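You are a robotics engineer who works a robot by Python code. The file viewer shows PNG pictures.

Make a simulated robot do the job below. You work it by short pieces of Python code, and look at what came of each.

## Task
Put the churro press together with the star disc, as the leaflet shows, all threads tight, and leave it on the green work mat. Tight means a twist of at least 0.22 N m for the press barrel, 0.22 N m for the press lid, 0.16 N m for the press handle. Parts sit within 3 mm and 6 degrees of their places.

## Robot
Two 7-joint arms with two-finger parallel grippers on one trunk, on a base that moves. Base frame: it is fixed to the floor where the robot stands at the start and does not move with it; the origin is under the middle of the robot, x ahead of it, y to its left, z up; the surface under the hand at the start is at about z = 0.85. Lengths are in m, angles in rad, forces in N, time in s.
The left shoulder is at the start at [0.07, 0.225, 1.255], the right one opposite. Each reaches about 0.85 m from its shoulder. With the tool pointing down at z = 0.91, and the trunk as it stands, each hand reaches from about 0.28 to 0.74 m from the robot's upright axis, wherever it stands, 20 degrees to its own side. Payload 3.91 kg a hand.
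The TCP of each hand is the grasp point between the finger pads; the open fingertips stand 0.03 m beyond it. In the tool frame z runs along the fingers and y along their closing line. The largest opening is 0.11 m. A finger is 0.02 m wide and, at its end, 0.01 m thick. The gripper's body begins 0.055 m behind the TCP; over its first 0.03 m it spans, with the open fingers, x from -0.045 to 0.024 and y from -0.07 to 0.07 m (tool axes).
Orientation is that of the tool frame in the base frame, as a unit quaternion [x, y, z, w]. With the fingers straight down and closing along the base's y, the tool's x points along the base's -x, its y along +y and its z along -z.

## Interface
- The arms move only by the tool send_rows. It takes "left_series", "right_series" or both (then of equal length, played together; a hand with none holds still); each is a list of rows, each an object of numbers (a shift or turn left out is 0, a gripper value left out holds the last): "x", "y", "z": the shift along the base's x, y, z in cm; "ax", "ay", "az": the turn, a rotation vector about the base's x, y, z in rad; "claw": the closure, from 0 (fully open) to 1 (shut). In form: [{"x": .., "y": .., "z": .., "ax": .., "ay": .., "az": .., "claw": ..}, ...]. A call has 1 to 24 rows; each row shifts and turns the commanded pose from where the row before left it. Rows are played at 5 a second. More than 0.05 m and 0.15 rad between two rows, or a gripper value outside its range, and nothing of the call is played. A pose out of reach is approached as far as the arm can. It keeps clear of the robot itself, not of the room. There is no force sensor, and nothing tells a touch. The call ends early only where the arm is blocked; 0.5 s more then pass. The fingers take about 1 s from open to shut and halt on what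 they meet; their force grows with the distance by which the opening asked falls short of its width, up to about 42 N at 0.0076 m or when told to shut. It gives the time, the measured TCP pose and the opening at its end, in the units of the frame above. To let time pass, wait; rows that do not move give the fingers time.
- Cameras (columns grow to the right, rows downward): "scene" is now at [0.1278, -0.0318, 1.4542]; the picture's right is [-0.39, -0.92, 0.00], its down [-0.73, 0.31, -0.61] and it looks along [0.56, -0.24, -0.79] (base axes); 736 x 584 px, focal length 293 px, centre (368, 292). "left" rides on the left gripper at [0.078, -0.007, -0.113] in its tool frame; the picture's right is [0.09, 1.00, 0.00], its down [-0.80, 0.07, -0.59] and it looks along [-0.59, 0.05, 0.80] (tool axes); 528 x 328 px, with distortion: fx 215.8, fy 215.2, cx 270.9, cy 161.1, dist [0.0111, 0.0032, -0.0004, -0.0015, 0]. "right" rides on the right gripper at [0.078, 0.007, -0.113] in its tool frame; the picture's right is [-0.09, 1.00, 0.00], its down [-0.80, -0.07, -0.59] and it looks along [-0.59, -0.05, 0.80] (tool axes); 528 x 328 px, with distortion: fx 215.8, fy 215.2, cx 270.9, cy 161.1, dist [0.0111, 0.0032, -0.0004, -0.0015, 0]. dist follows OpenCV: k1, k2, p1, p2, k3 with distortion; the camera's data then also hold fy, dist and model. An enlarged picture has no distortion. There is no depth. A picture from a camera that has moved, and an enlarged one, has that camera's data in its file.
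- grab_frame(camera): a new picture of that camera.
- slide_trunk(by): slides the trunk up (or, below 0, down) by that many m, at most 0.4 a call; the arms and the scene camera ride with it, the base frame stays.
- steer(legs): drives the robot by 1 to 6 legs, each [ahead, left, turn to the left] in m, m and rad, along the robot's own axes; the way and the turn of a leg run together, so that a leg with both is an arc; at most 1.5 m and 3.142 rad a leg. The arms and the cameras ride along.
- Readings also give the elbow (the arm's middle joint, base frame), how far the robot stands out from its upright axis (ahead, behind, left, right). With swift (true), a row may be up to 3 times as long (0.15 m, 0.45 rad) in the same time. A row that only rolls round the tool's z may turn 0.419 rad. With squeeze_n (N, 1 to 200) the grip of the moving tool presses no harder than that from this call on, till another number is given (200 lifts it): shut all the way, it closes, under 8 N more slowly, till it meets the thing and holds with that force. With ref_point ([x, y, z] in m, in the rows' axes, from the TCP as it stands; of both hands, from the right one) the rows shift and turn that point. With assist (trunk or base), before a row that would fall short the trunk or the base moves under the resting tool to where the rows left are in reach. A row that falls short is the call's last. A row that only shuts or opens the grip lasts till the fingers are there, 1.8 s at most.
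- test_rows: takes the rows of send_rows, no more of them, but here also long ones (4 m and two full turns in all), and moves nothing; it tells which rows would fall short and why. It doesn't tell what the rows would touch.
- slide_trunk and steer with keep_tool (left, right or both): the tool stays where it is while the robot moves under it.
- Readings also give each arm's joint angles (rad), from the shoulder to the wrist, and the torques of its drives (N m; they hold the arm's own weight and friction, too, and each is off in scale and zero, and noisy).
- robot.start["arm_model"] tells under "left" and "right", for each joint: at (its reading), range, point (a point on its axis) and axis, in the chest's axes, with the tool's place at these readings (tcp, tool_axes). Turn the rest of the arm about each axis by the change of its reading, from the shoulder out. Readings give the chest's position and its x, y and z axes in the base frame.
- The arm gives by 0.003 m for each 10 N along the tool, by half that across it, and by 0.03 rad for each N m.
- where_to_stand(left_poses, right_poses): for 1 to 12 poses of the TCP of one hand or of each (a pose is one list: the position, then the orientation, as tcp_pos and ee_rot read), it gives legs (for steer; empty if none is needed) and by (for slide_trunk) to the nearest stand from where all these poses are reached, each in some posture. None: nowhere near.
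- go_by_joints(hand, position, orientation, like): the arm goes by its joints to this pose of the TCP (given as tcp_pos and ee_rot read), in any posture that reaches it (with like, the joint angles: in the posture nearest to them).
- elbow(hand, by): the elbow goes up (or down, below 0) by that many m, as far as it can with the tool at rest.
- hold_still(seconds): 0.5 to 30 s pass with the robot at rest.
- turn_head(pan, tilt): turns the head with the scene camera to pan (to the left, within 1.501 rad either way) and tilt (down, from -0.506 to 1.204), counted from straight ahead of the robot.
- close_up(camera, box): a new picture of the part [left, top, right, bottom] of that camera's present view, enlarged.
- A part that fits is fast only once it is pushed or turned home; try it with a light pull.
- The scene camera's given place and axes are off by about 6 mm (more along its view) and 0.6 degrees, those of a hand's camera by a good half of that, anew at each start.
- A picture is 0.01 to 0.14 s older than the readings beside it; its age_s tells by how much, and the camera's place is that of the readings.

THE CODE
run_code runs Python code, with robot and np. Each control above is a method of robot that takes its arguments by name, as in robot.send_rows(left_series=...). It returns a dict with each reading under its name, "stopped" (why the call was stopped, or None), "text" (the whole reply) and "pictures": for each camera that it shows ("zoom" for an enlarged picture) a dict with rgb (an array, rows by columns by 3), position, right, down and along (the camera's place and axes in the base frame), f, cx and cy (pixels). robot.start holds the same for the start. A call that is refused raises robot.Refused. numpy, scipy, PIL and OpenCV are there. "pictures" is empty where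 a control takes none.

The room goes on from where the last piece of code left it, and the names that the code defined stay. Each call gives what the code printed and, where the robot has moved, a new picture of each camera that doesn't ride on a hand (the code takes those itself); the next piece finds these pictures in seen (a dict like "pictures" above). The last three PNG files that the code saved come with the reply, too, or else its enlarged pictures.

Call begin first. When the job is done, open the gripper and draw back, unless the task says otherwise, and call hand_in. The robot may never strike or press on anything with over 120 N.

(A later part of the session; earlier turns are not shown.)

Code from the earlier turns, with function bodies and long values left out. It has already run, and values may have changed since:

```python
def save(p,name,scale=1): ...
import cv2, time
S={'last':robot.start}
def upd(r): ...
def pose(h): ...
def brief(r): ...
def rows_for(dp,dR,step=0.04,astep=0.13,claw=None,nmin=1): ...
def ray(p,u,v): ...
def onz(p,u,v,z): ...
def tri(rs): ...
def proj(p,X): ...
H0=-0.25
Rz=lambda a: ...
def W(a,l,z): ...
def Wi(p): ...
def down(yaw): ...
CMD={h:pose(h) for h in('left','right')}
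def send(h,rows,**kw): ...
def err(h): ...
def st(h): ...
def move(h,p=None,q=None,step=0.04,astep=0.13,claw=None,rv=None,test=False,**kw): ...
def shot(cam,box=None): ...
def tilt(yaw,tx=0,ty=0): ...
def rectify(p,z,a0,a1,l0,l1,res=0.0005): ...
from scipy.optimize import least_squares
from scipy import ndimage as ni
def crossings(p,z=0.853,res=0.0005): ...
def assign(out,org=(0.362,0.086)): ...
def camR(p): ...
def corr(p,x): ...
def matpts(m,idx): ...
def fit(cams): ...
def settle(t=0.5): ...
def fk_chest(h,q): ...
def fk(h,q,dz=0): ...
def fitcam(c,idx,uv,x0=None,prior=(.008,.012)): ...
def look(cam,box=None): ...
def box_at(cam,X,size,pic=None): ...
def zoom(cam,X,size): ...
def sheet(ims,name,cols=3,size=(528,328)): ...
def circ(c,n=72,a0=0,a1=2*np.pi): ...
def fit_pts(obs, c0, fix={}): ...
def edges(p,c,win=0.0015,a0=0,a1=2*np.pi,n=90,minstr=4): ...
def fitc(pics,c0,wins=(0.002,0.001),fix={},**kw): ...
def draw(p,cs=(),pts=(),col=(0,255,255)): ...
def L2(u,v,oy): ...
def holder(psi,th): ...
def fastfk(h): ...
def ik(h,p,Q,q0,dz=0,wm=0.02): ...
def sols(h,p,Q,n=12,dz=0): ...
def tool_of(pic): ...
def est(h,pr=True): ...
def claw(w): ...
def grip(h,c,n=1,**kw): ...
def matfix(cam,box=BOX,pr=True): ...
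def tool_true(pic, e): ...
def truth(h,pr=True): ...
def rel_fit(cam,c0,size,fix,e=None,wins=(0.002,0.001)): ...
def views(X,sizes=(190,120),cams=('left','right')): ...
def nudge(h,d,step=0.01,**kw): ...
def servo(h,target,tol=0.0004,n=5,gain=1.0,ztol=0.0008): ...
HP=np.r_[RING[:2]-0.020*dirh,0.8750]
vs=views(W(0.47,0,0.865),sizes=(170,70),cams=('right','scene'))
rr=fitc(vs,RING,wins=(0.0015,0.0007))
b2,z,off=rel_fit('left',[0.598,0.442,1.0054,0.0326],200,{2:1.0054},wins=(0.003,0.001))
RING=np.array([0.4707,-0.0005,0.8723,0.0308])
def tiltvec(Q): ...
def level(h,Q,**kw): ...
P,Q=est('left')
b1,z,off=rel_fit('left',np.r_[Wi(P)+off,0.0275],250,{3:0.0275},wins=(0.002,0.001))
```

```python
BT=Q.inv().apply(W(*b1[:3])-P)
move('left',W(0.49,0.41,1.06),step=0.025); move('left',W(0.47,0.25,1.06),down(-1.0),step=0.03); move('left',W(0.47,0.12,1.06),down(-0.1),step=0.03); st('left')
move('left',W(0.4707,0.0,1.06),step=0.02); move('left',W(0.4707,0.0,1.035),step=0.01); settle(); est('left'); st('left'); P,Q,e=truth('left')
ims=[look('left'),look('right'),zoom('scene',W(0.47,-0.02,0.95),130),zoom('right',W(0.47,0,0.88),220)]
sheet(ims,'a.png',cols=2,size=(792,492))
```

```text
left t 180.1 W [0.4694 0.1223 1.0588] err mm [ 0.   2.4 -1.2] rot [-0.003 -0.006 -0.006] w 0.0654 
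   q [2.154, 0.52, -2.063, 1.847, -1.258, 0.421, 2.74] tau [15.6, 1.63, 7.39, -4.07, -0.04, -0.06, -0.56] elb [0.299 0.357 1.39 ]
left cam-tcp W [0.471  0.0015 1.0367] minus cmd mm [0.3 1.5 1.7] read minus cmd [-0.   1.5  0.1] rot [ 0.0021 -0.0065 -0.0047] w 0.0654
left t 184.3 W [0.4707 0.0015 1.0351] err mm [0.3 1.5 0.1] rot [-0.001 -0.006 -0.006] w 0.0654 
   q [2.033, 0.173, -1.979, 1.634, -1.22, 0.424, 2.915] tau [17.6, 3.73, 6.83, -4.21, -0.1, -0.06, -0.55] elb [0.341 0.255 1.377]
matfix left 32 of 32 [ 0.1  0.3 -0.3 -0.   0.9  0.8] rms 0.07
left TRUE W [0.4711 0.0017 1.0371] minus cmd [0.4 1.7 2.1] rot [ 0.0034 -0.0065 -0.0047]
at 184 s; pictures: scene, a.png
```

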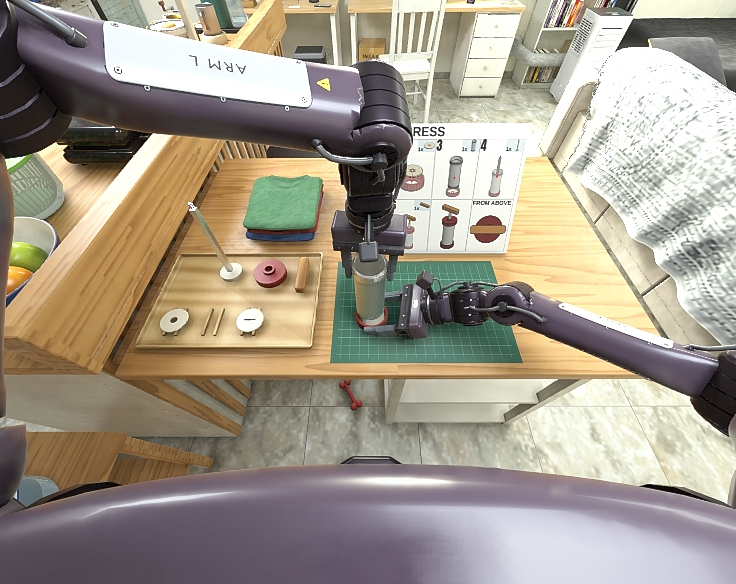

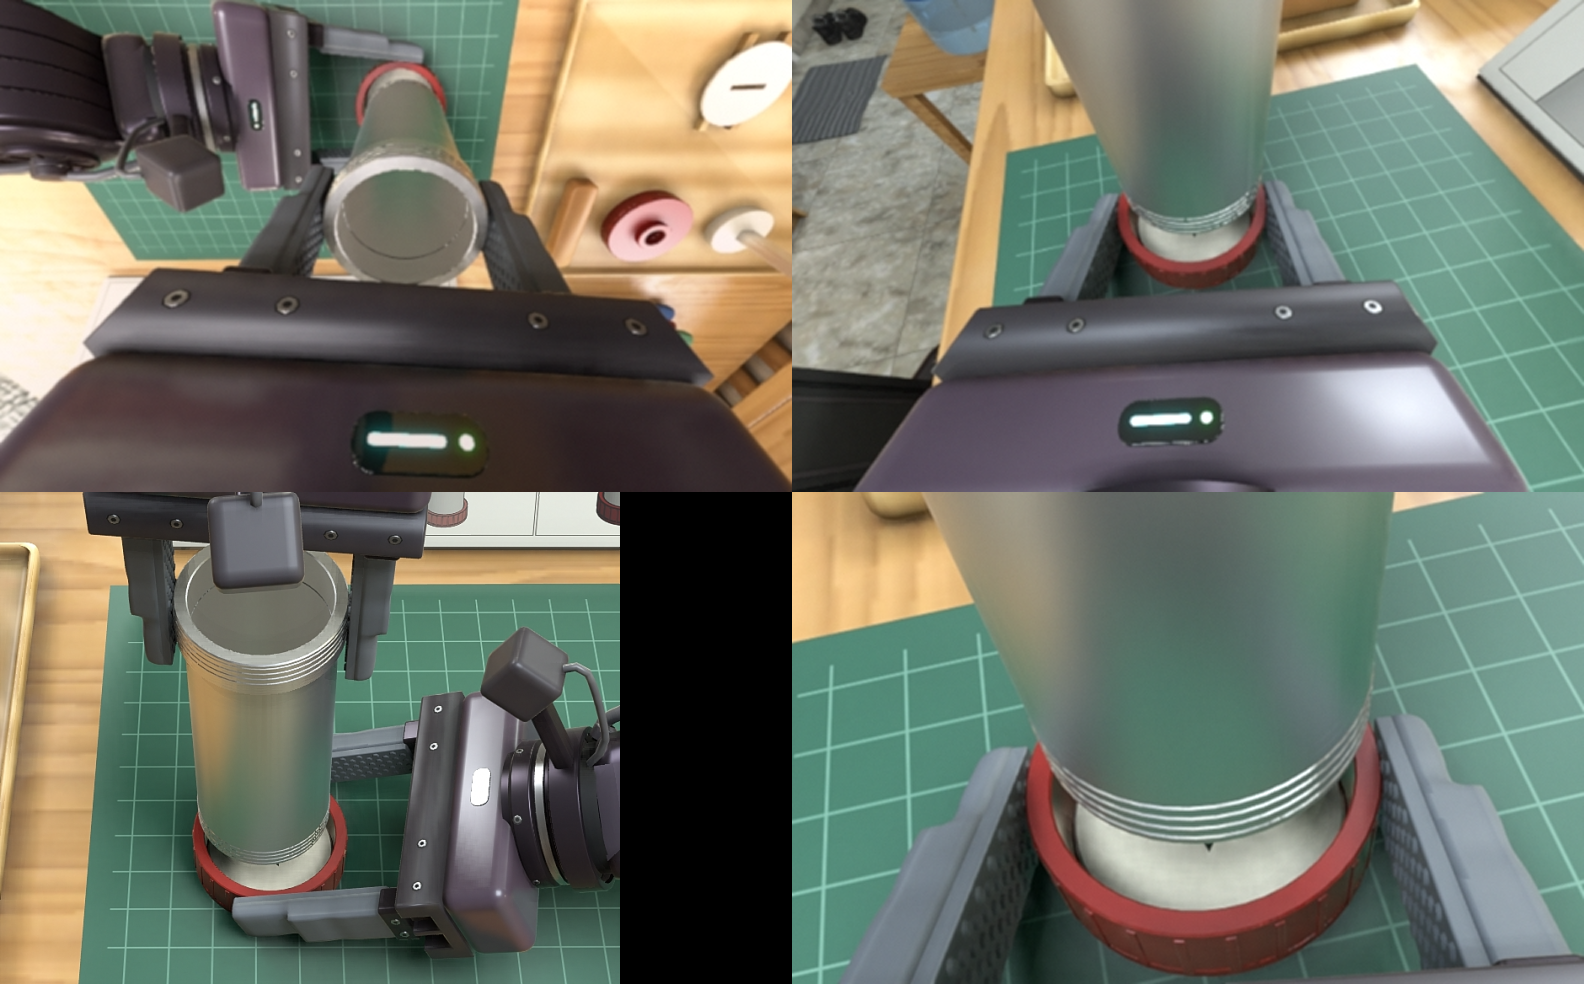

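```python
def edge_at(p,P,N,win,minstr=2.5):
    ts=np.linspace(-win,win,41); im=cv2.GaussianBlur(p['rgb'].astype('f4'),(0,0),0.8); n=len(P)
    uv=proj(p,(P[:,None]+N[:,None]*ts[None,:,None]).reshape(-1,3)).reshape(n,41,2).astype('f4')
    pr=cv2.remap(im,uv[...,0].copy(),uv[...,1].copy(),cv2.INTER_LINEAR); H,Wd=im.shape[:2]; out=[]
    for i in range(n):
        if uv[i].min()<2 or uv[i,:,0].max()>Wd-3 or uv[i,:,1].max()>H-3: continue
        px=np.linalg.norm(uv[i,1]-uv[i,0]); g=np.linalg.norm(ni.gaussian_filter1d(pr[i],1.5,axis=0,order=1,mode='nearest'),axis=1)/px; k=np.argmax(g)
        if 1<k<39 and g[k]>minstr: out.append(uv[i,k])
    return out
def fitcyl(pics,x0,z0,z1,zr,wins=(0.002,0.001),fixr=False,top=None):
    # x=(a0,l0,a1,l1,r): axis points at heights z0,z1 ; zr: height range of the outline used
    x=np.array(x0,float)
    for w in wins:
        A=W(x[0],x[1],z0);B=W(x[2],x[3],z1); obs=[]
        for p in pics:
            zs=np.linspace(*zr,40); C=A+(B-A)*((zs-z0)/(z1-z0))[:,None]; v=np.array(p['position'])-C; v[:,2]=0; D=np.linalg.norm(v,axis=1)[:,None]; v/=D
            cs=x[4]/D; sn=np.sqrt(1-cs**2); t=np.cross([0,0,1],v); uvs=[]
            for s in(1,-1):
                N=v*cs+s*t*sn; uvs+=edge_at(p,C+N*x[4],N,w)
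            obs.append(uvs)
        RS=[ray(p,*uv) for p,uvs in zip(pics,obs) for uv in uvs]; O=np.array([r[0] for r in RS]); Dd=np.array([r[1] for r in RS])
        def res(y):
            A=W(y[0],y[1],z0);B=W(y[2],y[3],z1); n=np.cross(Dd,B-A); n/=np.linalg.norm(n,axis=1)[:,None]
            o=(np.abs(((O-A)*n).sum(1))-y[4])*1000
            if fixr: o=np.r_[o,(y[4]-x0[4])*1e5]
            if top is not None: o=np.r_[o,np.tile((y[2:4]-top)*1000,20)]
            return o
        s=least_squares(res,x,loss='cauchy',f_scale=0.2,x_scale=0.001); x=s.x
    print('cyl',x.round(4),'med',np.median(np.abs(s.fun)).round(3),[len(o) for o in obs]); return x,obs
def drawuv(p,uvs,cs=()):
    im=draw(p,cs)
    for u,v in uvs: cv2.circle(im,(int(u*16),int(v*16)),14,(255,0,255),-1,cv2.LINE_AA,4)
    return im
def barrel_axis():
    P,Q,e=truth('left'); top=Wi(P+Q.apply(BT)); bot=Wi(P+Q.apply(BT+[0,0,0.150]))
    vs=views(W(0.47,0,bot[2]+0.04),sizes=(300,110),cams=('right','scene'))
    x,obs=fitcyl(vs,[bot[0],bot[1],top[0],top[1],0.030],bot[2],top[2],(bot[2]+0.018,top[2]-0.035))
    print('pred top',top,'pred bot',bot)
    return x,top,bot,vs,obs
x,top,bot,vs,obs=barrel_axis()
sheet([drawuv(v,o,[[x[0],x[1],bot[2],x[4]]]) for v,o in zip(vs,obs)],'a.png',cols=2,size=(792,584))
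```

```text
matfix left 31 of 32 [ 0.1  0.3 -0.3  0.   1.   0.8] rms 0.07
left TRUE W [0.4711 0.0017 1.0371] minus cmd [0.4 1.7 2.1] rot [ 0.0034 -0.0065 -0.0047]
matfix right 34 of 34 [-0.8  0.2 -0.5  3.1  1.4 -0.4] rms 0.03
matfix scene 106 of 109 [-0.1  0.1  0.   0.2  0.2 -0.2] rms 0.1
cyl [0.4732 0.0007 0.473  0.0017 0.0297] med 0.077 [45, 80]
pred top [0.4715 0.002  1.0395] pred bot [0.4725 0.0025 0.8895]
at 184 s; pictures: a.png
```

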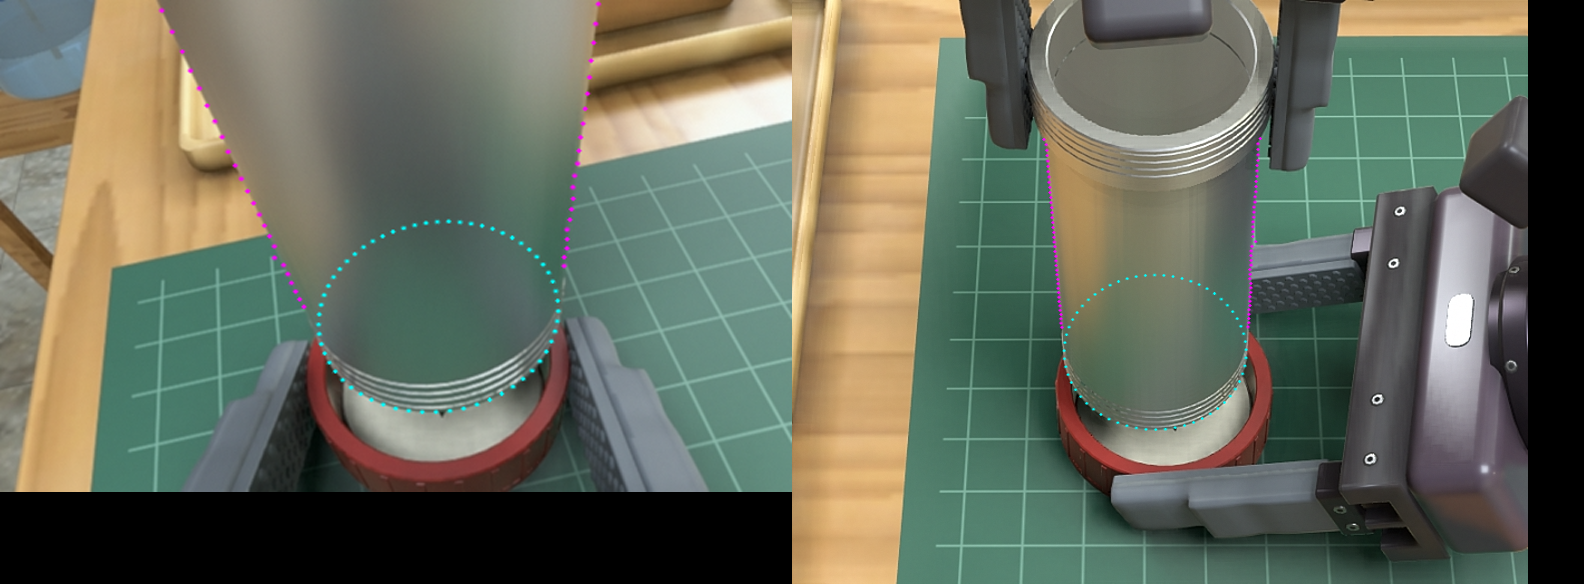

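```python
move('left',CMD['left'][0]+Rz(H0).apply([-0.0015,-0.0023,-0.012]),rv=Rz(H0).apply([0.005,0.0067,0])); settle()
x,top,bot,vs,obs=barrel_axis(); print('bottom-ring mm',(x[:2]-RING[:2])*1000)
sheet([drawuv(v,o,[[x[0],x[1],bot[2],x[4]],RING]) for v,o in zip(vs,obs)],'a.png',cols=2,size=(792,584))
```

```text
matfix left 28 of 28 [-0.2  0.5  0.7 -0.   0.8 -1.4] rms 0.09
left TRUE W [ 0.4695 -0.0011  1.026 ] minus cmd [0.3 1.2 3. ] rot [-0.0007 -0.0022 -0.0044]
matfix right 35 of 35 [-0.8  0.2 -0.5  3.1  1.4 -0.4] rms 0.03
matfix scene 103 of 105 [-0.1  0.1  0.   0.1  0.1 -0.2] rms 0.1
cyl [ 0.4699 -0.0021  0.4711 -0.0012  0.0298] med 0.091 [54, 80]
pred top [ 0.4699 -0.0008  1.0284] pred bot [ 0.4693 -0.0002  0.8784]
bottom-ring mm [-0.7552 -1.6137]
at 185 s; pictures: scene, a.png
```

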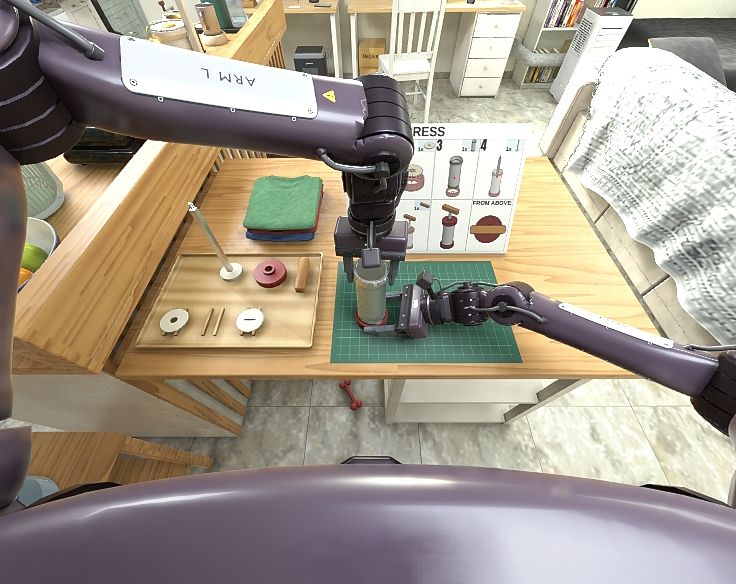

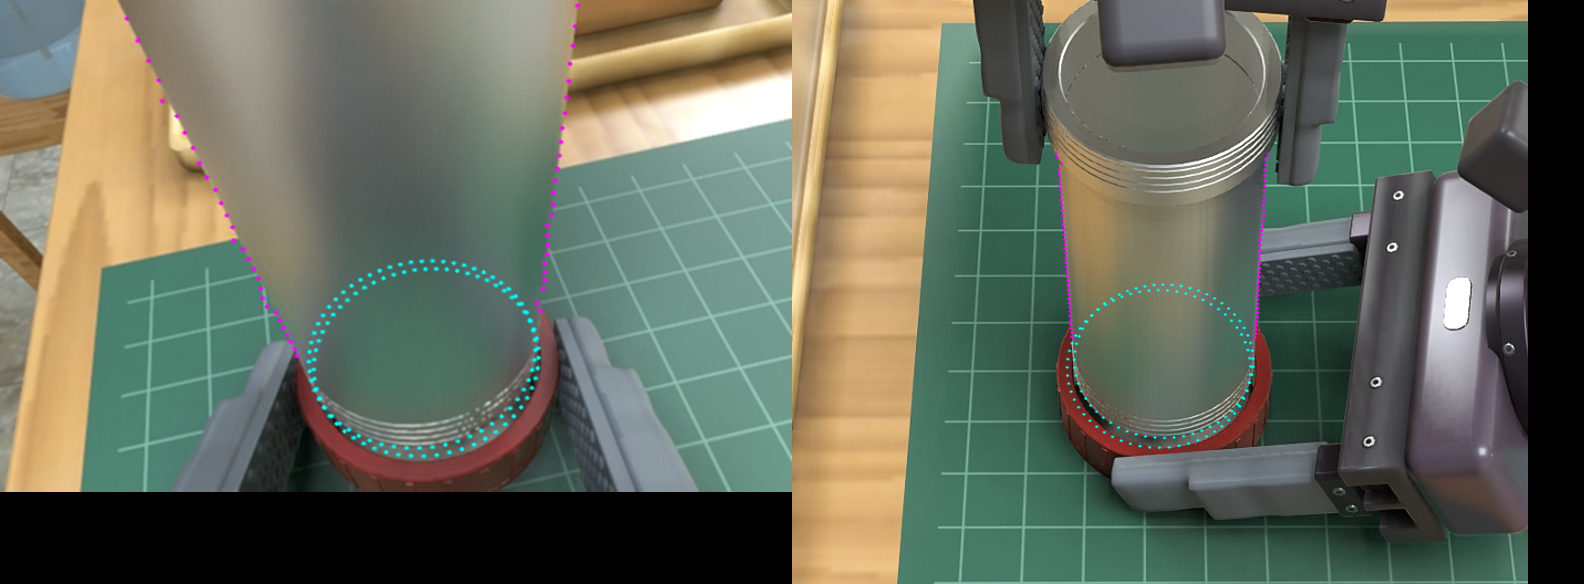

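```python
nudge('left',[0.0008,0.0016,-0.004]); settle()
x,top,bot,vs,obs=barrel_axis(); print('bottom-ring mm',(x[:2]-RING[:2])*1000)
def taus(h,n=4):
    T=[]
    for i in range(n): T.append(settle()[h+'_joint torques'])
    return np.mean(T,0)
T0=taus('left'); print(T0)
sheet([zoom('right',W(0.47,0,0.875),180),zoom('scene',W(0.47,0,0.875),60)],'a.png',cols=2,size=(792,584))
```

```text
matfix left 29 of 29 [ 0.9  0.  -0.1  0.   2.5 -1. ] rms 0.07
left TRUE W [0.4703 0.001  1.0214] minus cmd [0.3 1.7 2.4] rot [-0.0002 -0.006  -0.005 ]
matfix right 34 of 34 [-0.7  0.2 -0.5  3.   1.4 -0.4] rms 0.03
matfix scene 105 of 107 [-0.1  0.1  0.   0.1  0.2 -0.3] rms 0.1
cyl [0.4713 0.0002 0.4722 0.0012 0.0298] med 0.081 [57, 80]
pred top [0.4707 0.0013 1.0238] pred bot [0.4706 0.0021 0.8738]
bottom-ring mm [0.5706 0.7373]
[16.55    3.6425  6.59   -3.705  -0.285   0.0325 -0.545 ]
at 189 s; pictures: scene, a.png
```

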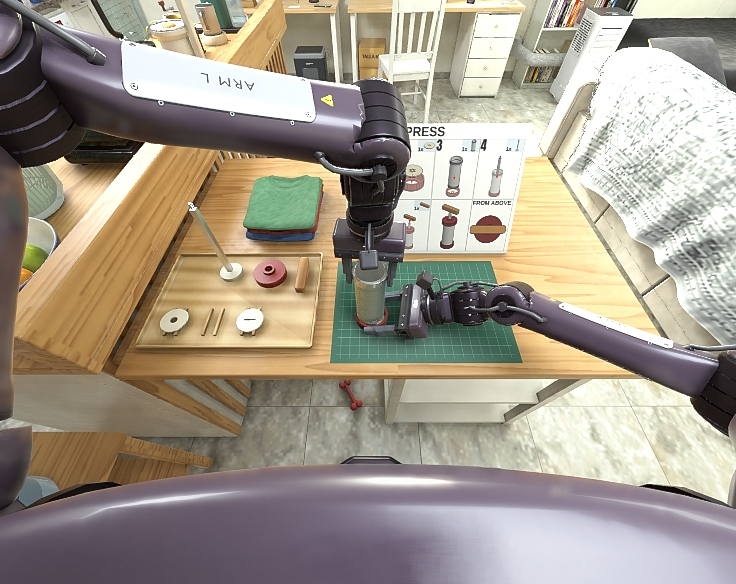

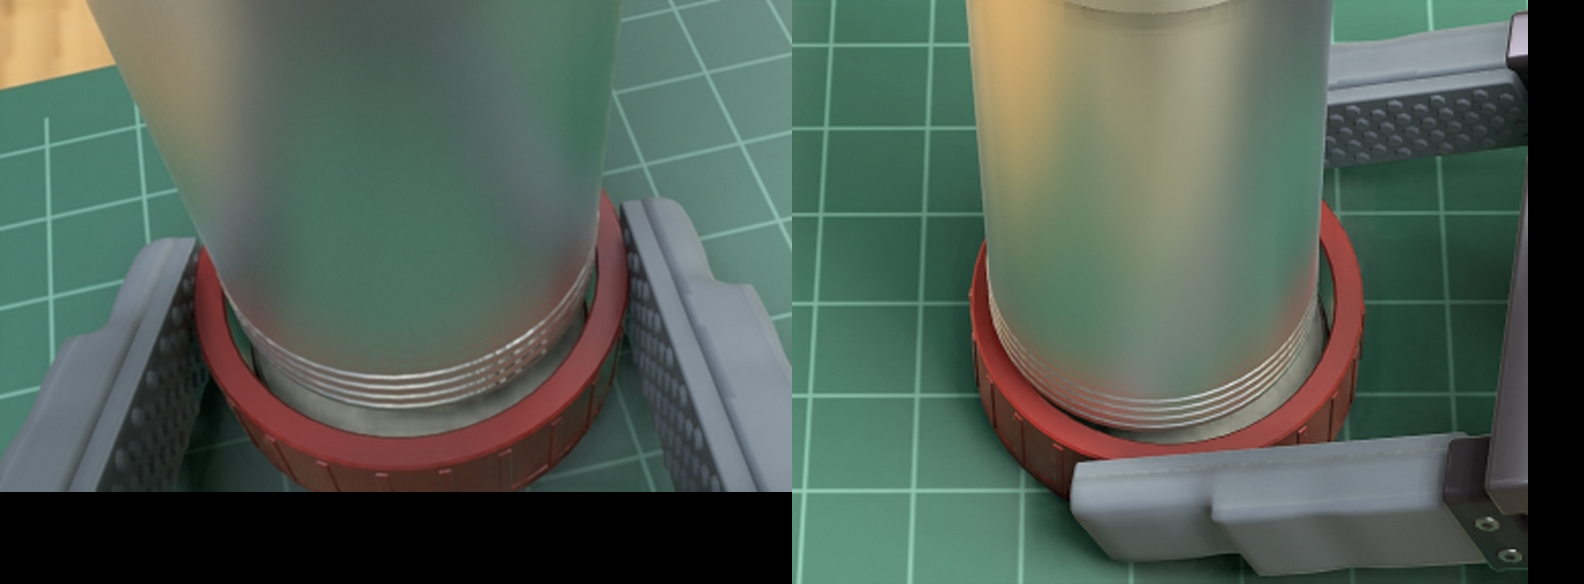

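```python
x,top,bot,vs,obs=barrel_axis(); print('bottom-ring mm',(x[:2]-RING[:2])*1000); truth('right'); st('left'); st('right')
v2=views(W(0.47,0,0.875),sizes=(180,60),cams=('right','scene'))
sheet([drawuv(v,o,[[x[0],x[1],bot[2],x[4]],RING]) for v,o in zip(vs,obs)]+[draw(v,[RING,RING+[0,0,0,0.005]]) for v in v2],'a.png',cols=2,size=(792,584))
```

```text
matfix left 29 of 29 [ 0.9  0.1 -0.1  0.1  2.5 -1. ] rms 0.07
left TRUE W [0.4703 0.0011 1.0214] minus cmd [0.3 1.8 2.4] rot [-0.0003 -0.0057 -0.0049]
matfix right 34 of 34 [-0.7  0.2 -0.5  3.   1.4 -0.4] rms 0.03
matfix scene 105 of 107 [-0.1  0.1  0.   0.2  0.2 -0.2] rms 0.1
cyl [0.4712 0.0003 0.4722 0.0013 0.0298] med 0.079 [57, 80]
pred top [0.4707 0.0014 1.0237] pred bot [0.4706 0.0021 0.8737]
bottom-ring mm [0.5217 0.763 ]
matfix right 34 of 34 [-0.7  0.2 -0.5  3.   1.4 -0.5] rms 0.03
right TRUE W [ 0.4672 -0.0214  0.875 ] minus cmd [0.9 0.8 0.3] rot [ 0.0023 -0.0002  0.0009]
left t 188.6 W [ 0.4698 -0.0001  1.0205] err mm [-0.   0.7  1.5] rot [-0.004 -0.004 -0.006] w 0.0654 
   q [1.998, 0.168, -1.99, 1.627, -1.204, 0.401, 2.915] tau [16.45, 3.64, 6.36, -3.73, -0.29, 0.01, -0.54] elb [0.35  0.257 1.366]
right t 188.6 W [ 0.467  -0.0222  0.8741] err mm [ 0.7 -0.1 -0.6] rot [0.    0.    0.002] w 0.0713 
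   q [0.738, 0.838, -1.288, 1.677, -0.454, 0.3, -2.431] tau [11.86, 3.44, 7.58, 4.11, 0.91, 0.6, -0.07] elb [ 0.216 -0.437  1.096]
matfix right 34 of 34 [-0.7  0.2 -0.5  3.1  1.4 -0.5] rms 0.03
matfix scene 105 of 106 [-0.1  0.1  0.   0.2  0.2 -0.2] rms 0.1
at 189 s; pictures: a.png
```

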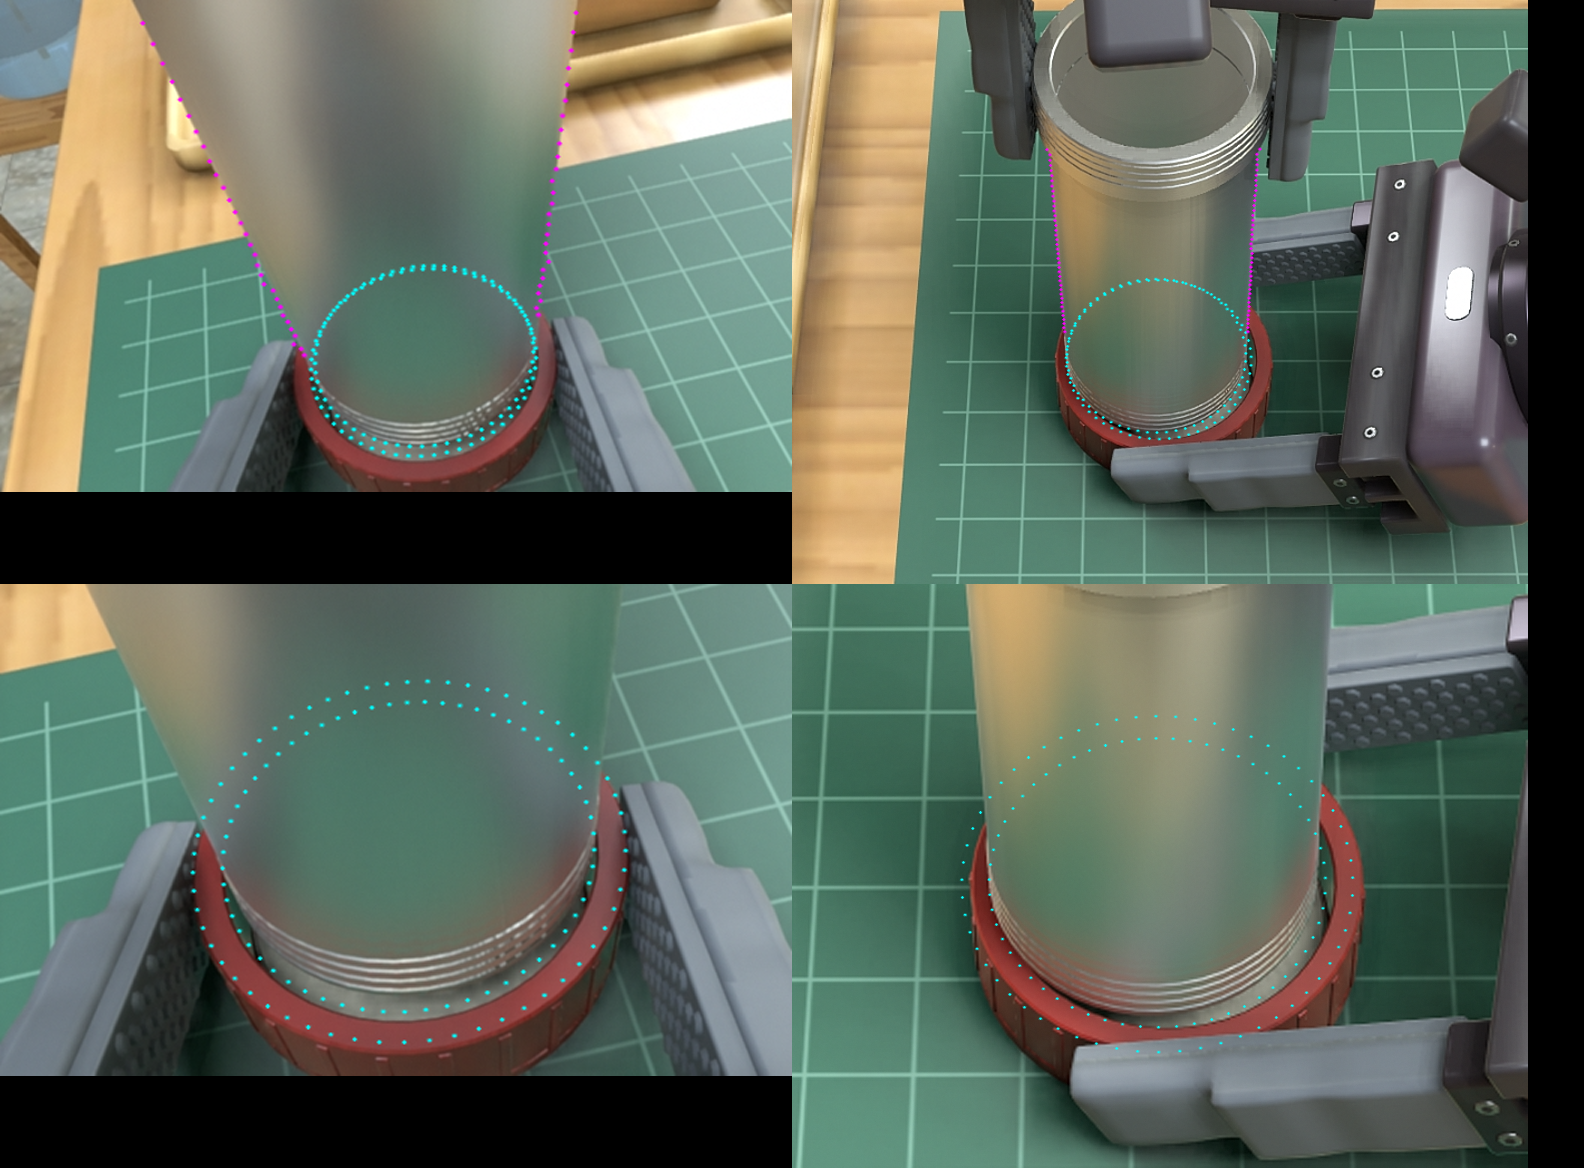

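```python
rr=fitc(v2,RING+[-0.0002,-0.0017,0,0.005],wins=(0.0012,0.0006),fix={2:0.8723,3:0.0357})
Pr,Qr,e=truth('right'); RT=Qr.inv().apply(W(*rr[:3])-Pr); print(RT)
def ring_now():
    Pr,Qr,e=truth('right',False); return np.r_[Wi(Pr+Qr.apply(RT)),0.0308]
RING=ring_now(); d=RING[:2]-x[:2]; print(d)
nudge('left',[d[0],d[1],0]); settle()
x,top,bot,vs,obs=barrel_axis(); RING=ring_now(); print('bottom-ring mm',(x[:2]-RING[:2])*1000)
v2=views(W(0.47,0,0.875),sizes=(180,60),cams=('right','scene'))
sheet([draw(v,[RING+[0,0,0,0.005]]) for v in v2],'a.png',cols=2,size=(792,584))
```

```text
circle [ 0.4702 -0.0024  0.8723  0.0357] med 0.222 n [55, 59]
matfix right 34 of 34 [-0.7  0.2 -0.5  3.   1.4 -0.4] rms 0.03
right TRUE W [ 0.4672 -0.0214  0.875 ] minus cmd [0.9 0.8 0.3] rot [ 0.0022 -0.0002  0.0008]
[ 0.0056 -0.0003  0.0187]
[-0.001  -0.0026]
matfix left 31 of 31 [ 0.2 -0.  -0.6  1.9  1.2 -0.7] rms 0.09
left TRUE W [ 0.4693 -0.0011  1.0211] minus cmd [0.3 2.2 2.1] rot [-0.0006 -0.0024 -0.0046]
matfix right 34 of 34 [-0.7  0.1 -0.6  3.   1.4 -0.4] rms 0.03
matfix scene 102 of 106 [-0.2  0.1  0.1  0.1  0.2 -0.2] rms 0.1
cyl [ 0.4699 -0.002   0.4709 -0.0011  0.0298] med 0.072 [59, 80]
pred top [ 0.4697 -0.0008  1.0234] pred bot [ 0.4691 -0.0001  0.8734]
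bottom-ring mm [-0.3952  0.34  ]
matfix right 34 of 34 [-0.7  0.1 -0.6  3.   1.4 -0.4] rms 0.03
matfix scene 102 of 105 [-0.2  0.1  0.1  0.1  0.2 -0.2] rms 0.1
at 190 s; pictures: scene, a.png
```

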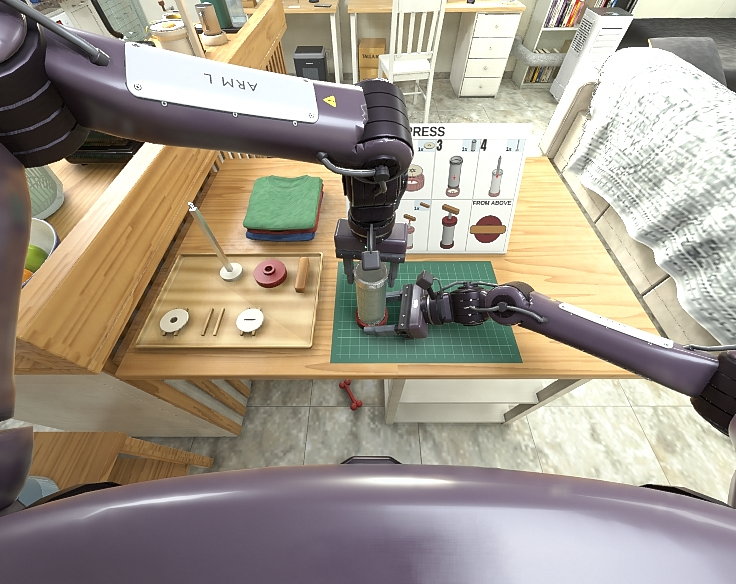

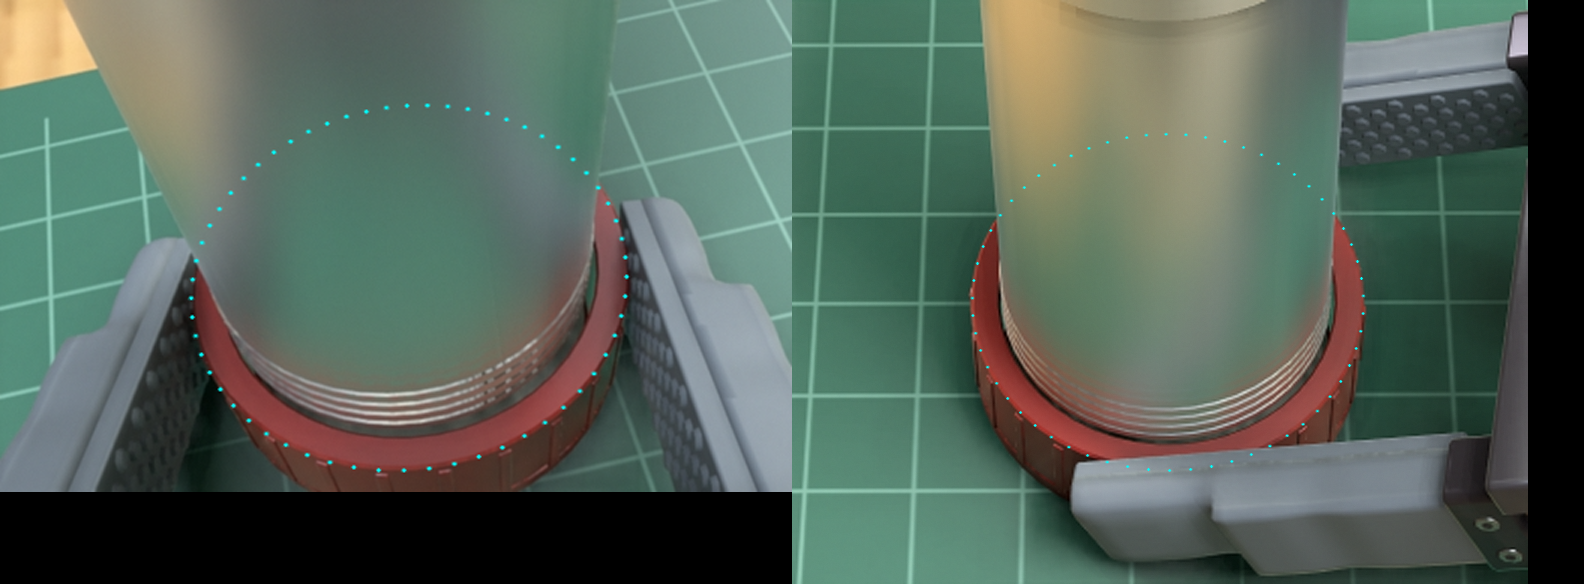

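```python
def barrel_top(P,Q,e,size=250):
    z=corr(zoom('left',P,size),e); c=fitc([z],np.r_[Wi(P+Q.apply(BT)),0.0275],fix={3:0.0275},wins=(0.0015,0.0008)); return c
nudge('left',[0.0004,-0.0003,-0.002]); settle()
prev=None
for i in range(8):
    P,Q,e=truth('left',False); c=barrel_top(P,Q,e); print(i,'cmd z',round(CMD['left'][0][2],4),'true',Wi(P),'dz',round((P-CMD['left'][0])[2]*1000,1),'bottom z',round(c[2]-0.15,4),S['last']['left_joint torques'])
    if (P-CMD['left'][0])[2]>0.0042 or c[2]-P[2]>0.0035: break
    nudge('left',[0,0,-0.002]); settle()
v2=views(W(0.47,0,0.875),sizes=(180,60),cams=('right','scene'))
sheet(v2,'a.png',cols=2,size=(792,584))
```

```text
circle [ 0.4702 -0.0011  1.0208  0.0275] med 0.28 n [90]
0 cmd z 1.017 true [ 0.4696 -0.0013  1.0182] dz 1.2 bottom z 0.8708 [17.37, 3.75, 6.82, -3.96, -0.18, -0.05, -0.55]
circle [ 0.4699 -0.001   1.0191  0.0275] med 0.248 n [90]
1 cmd z 1.015 true [ 0.4694 -0.0014  1.0166] dz 1.6 bottom z 0.8691 [16.17, 4.39, 6.4, -3.85, -0.26, 0.15, -0.55]
circle [ 0.4701 -0.0013  1.0189  0.0275] med 0.233 n [90]
2 cmd z 1.013 true [ 0.4695 -0.0016  1.0165] dz 3.5 bottom z 0.8689 [15.33, 3.18, 5.63, -3.18, -0.14, -0.07, -0.55]
circle [ 0.4698 -0.0016  1.0192  0.0275] med 0.222 n [90]
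3 cmd z 1.011 true [ 0.4694 -0.002   1.0165] dz 5.5 bottom z 0.8692 [13.88, 2.75, 4.5, -3.66, 0.15, -0.28, -0.57]
matfix right 34 of 34 [ 0.4  0.1 -0.   1.8  1.4 -0.7] rms 0.03
matfix scene 103 of 105 [-0.3  0.2  0.1  0.2  0.4 -0.5] rms 0.09
at 194 s; pictures: scene, a.png
```

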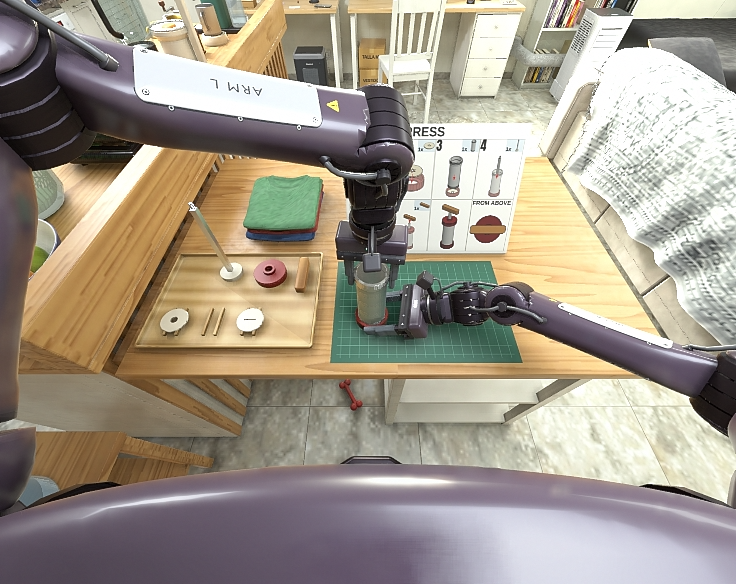

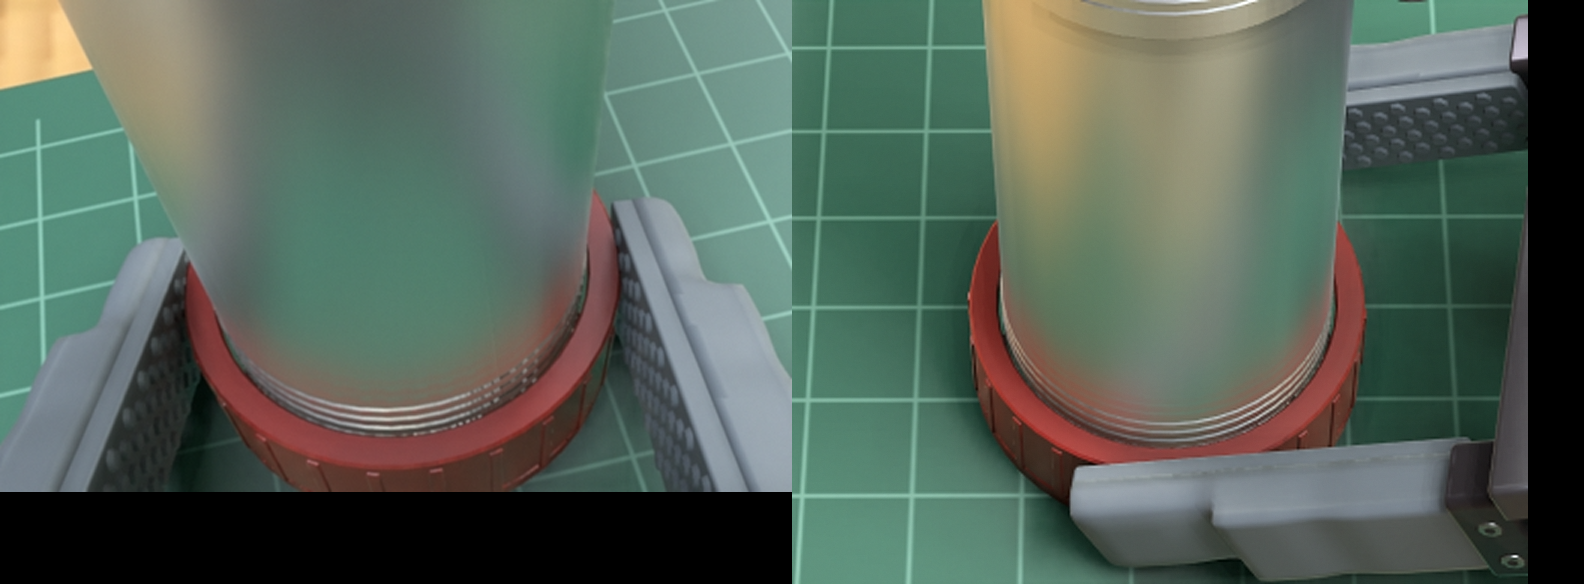

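```python
def yaw_of(Q):
    xx=Rz(-H0).apply(Q.apply([-1,0,0])); return np.arctan2(xx[1],xx[0])
TURN={'n':0.0}
def turn(ang,dz=0,per=0.1,h='left'):
    n=max(1,int(np.ceil(abs(ang)/per))); r=send(h,[{'az':-ang/n,'z':dz*100/n}]*n); return r
def status(tag='',n=2):
    T=[];Tr=[]
    for i in range(n): r=settle(); T.append(r['left_joint torques']); Tr.append(r['right_joint torques'])
    T=np.mean(T,0); Tr=np.mean(Tr,0); P,Q=est('left',False); rv=Rz(-H0).apply((Q*CMD['left'][1].inv()).as_rotvec())
    print(tag,'t',r['clock'],'q7',r['left_joint angles'][6],'P',Wi(P),'d',(1000*Rz(-H0).apply(P-CMD['left'][0])).round(1),'rot',rv.round(3),'tau',T.round(2),'w',r['left_width'],'| R',Tr[4:].round(2))
    return P,Q,T
nudge('left',[0,0,0.0012]); status('0')
for i in range(4):
    turn(0.4,-0.0001); TURN['n']+=0.4; status(round(TURN['n'],2))
P,Q,e=truth('left'); c=barrel_top(P,Q,e)
sheet([zoom('right',W(0.47,0,0.875),180),zoom('scene',W(0.47,-0.02,0.95),130)],'a.png',cols=2,size=(792,584))
```

```text
0 t 195.1 q7 2.913 P [ 0.4702 -0.0022  1.0168] d [0.8 1.4 4.6] rot [ 0.001 -0.003 -0.006] tau [14.61  3.7   4.53 -3.82 -0.14 -0.62 -0.52] w 0.0654 | R [ 0.6   0.81 -0.16]
0.4 t 197.3 q7 2.555 P [ 0.4692 -0.002   1.0158] d [-0.2  1.7  3.7] rot [ 0.001 -0.005 -0.   ] tau [14.8   3.35  5.08 -3.76  0.08 -0.24 -0.6 ] w 0.0654 | R [ 0.76  0.78 -0.12]
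0.8 t 199.4 q7 2.189 P [ 0.4703 -0.0025  1.0167] d [0.9 1.1 4.7] rot [-0.003 -0.005 -0.005] tau [14.54  2.94  5.31 -3.42  0.    0.12 -0.62] w 0.0654 | R [ 0.88  0.72 -0.04]
1.2 t 201.5 q7 1.831 P [ 0.4698 -0.0029  1.0158] d [0.4 0.8 3.9] rot [-0.    -0.003 -0.001] tau [15.22  3.06  5.56 -4.46  0.36 -0.05 -0.5 ] w 0.0654 | R [ 0.92  0.5  -0.02]
1.6 t 203.5 q7 1.484 P [ 0.4692 -0.0011  1.0161] d [-0.2  2.5  4.3] rot [-0.005 -0.007  0.001] tau [14.11  3.43  5.74 -3.84  0.42  0.47 -0.62] w 0.0654 | R [1.19 0.48 0.05]
matfix left 61 of 61 [ 0.2  0.3  0.3  0.3  0.4 -0.5] rms 0.05
left TRUE W [ 0.4695 -0.0015  1.0159] minus cmd [0.1 2.1 4.1] rot [-0.0048 -0.0072  0.0017]
circle [ 0.4698 -0.0018  1.0188  0.0275] med 0.144 n [90]
at 204 s; pictures: scene, a.png
```

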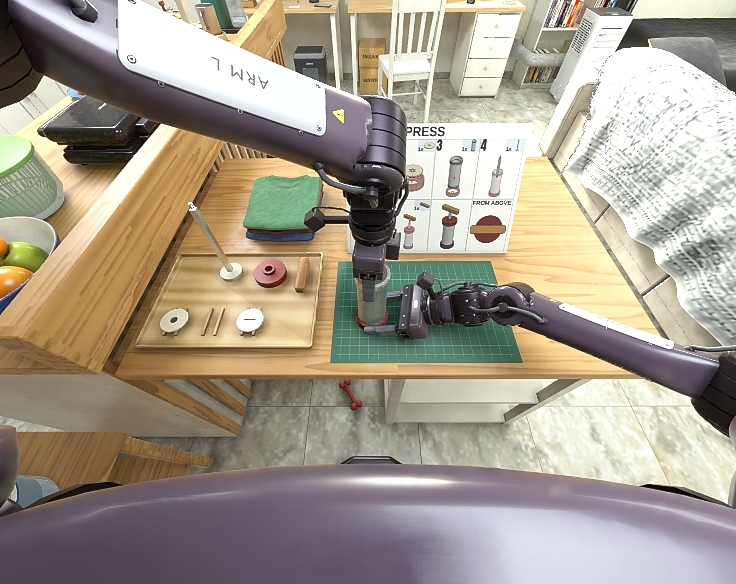

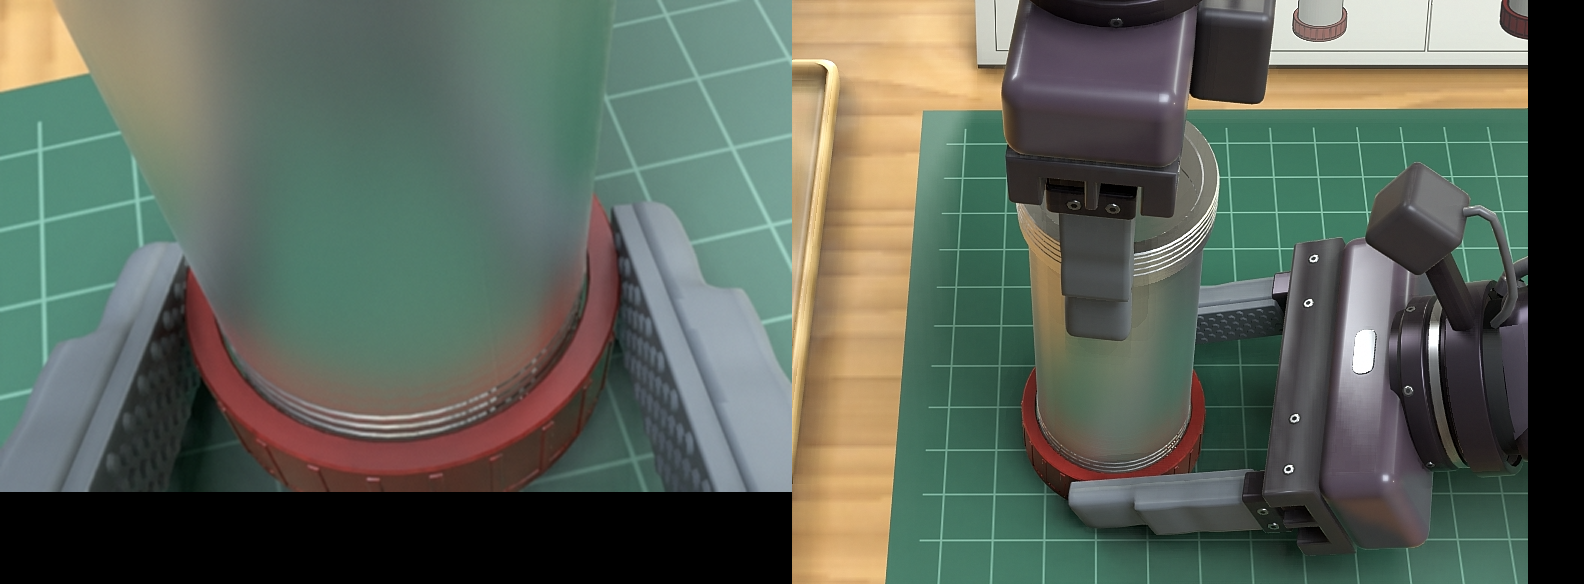

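```python
grip('left',1.0,squeeze_n=12); status('soft')
def run(nsteps,ang=0.5,pitch=0.002,qmin=-2.75,lim=0.22):
    for i in range(nsteps):
        q7=S['last']['left_joint angles'][6]
        if q7-ang<qmin: print('wrist end'); return 'end'
        r=turn(ang,-pitch*ang/(2*np.pi)); TURN['n']+=ang; P,Q,T=status(round(TURN['n'],2))
        if r['stopped'] or abs(T[6]-TAU7)>lim: print('torque up'); return 'torque'
TAU7=-0.56
run(9)
P,Q,e=truth('left'); c=barrel_top(P,Q,e)
sheet([zoom('right',W(0.47,0,0.875),180),zoom('scene',W(0.47,-0.02,0.95),130)],'a.png',cols=2,size=(792,584))
```

```text
soft t 205.2 q7 1.477 P [ 0.4692 -0.0022  1.0154] d [-0.2  1.4  3.6] rot [-0.004 -0.005 -0.003] tau [14.3   3.74  5.64 -3.9   0.2   0.36 -0.54] w 0.0655 | R [1.34 0.4  0.06]
2.1 t 207.6 q7 1.009 P [ 0.4691 -0.0024  1.0146] d [-0.3  1.2  2.9] rot [-0.006 -0.002 -0.004] tau [14.06  3.94  4.84 -3.64  0.08  0.5  -0.62] w 0.0655 | R [1.38 0.39 0.11]
2.6 t 209.9 q7 0.51 P [ 0.4693 -0.0024  1.0137] d [-0.1  1.2  2.2] rot [-0.002  0.002 -0.007] tau [14.16  3.64  4.82 -3.7   0.02  0.5  -0.61] w 0.0655 | R [1.4  0.36 0.12]
3.1 t 212.2 q7 0.009 P [ 0.4691 -0.0029  1.0146] d [-0.3  0.7  3.3] rot [ 0.001  0.003 -0.002] tau [13.95  3.88  5.4  -3.68  0.28  0.55 -0.62] w 0.0655 | R [1.43 0.38 0.18]
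3.6 t 214.5 q7 -0.49 P [ 0.4702 -0.0034  1.0142] d [0.7 0.2 3. ] rot [ 0.006  0.002 -0.003] tau [14.38  3.66  4.57 -3.68 -0.02  0.56 -0.54] w 0.0654 | R [1.41 0.29 0.12]
4.1 t 216.8 q7 -0.995 P [ 0.469  -0.0029  1.0134] d [-0.4  0.8  2.4] rot [ 0.006  0.    -0.004] tau [14.48  4.3   4.07 -3.89 -0.44  0.55 -0.62] w 0.0655 | R [1.42 0.28 0.07]
4.6 t 219.0 q7 -1.487 P [ 0.4705 -0.0036  1.0142] d [1.  0.  3.3] rot [ 0.007 -0.001 -0.004] tau [15.6   5.01  4.27 -5.12 -0.4   0.18 -0.56] w 0.0655 | R [ 1.2   0.3  -0.04]
5.1 t 221.4 q7 -1.997 P [ 0.4703 -0.0028  1.0133] d [0.8 0.9 2.6] rot [ 0.006 -0.003 -0.004] tau [14.9   5.42  3.14 -4.72 -0.68 -0.08 -0.55] w 0.0655 | R [ 0.8   0.44 -0.12]
5.6 t 223.7 q7 -2.463 P [ 0.4689 -0.0036  1.0133] d [-0.6  0.1  2.8] rot [ 0.001 -0.006  0.001] tau [15.98  5.66  3.5  -5.44 -0.68 -0.   -0.53] w 0.0655 | R [ 0.78  0.4  -0.09]
wrist end
matfix left 38 of 38 [ 0.3  1.2  0.4 -0.6  2.3 -0.3] rms 0.05
left TRUE W [ 0.4695 -0.0024  1.0138] minus cmd [0.1 1.3 3.2] rot [ 0.0027 -0.0055  0.0027]
circle [ 0.4696 -0.002   1.0166  0.0275] med 0.098 n [90]
at 224 s; pictures: scene, a.png
```

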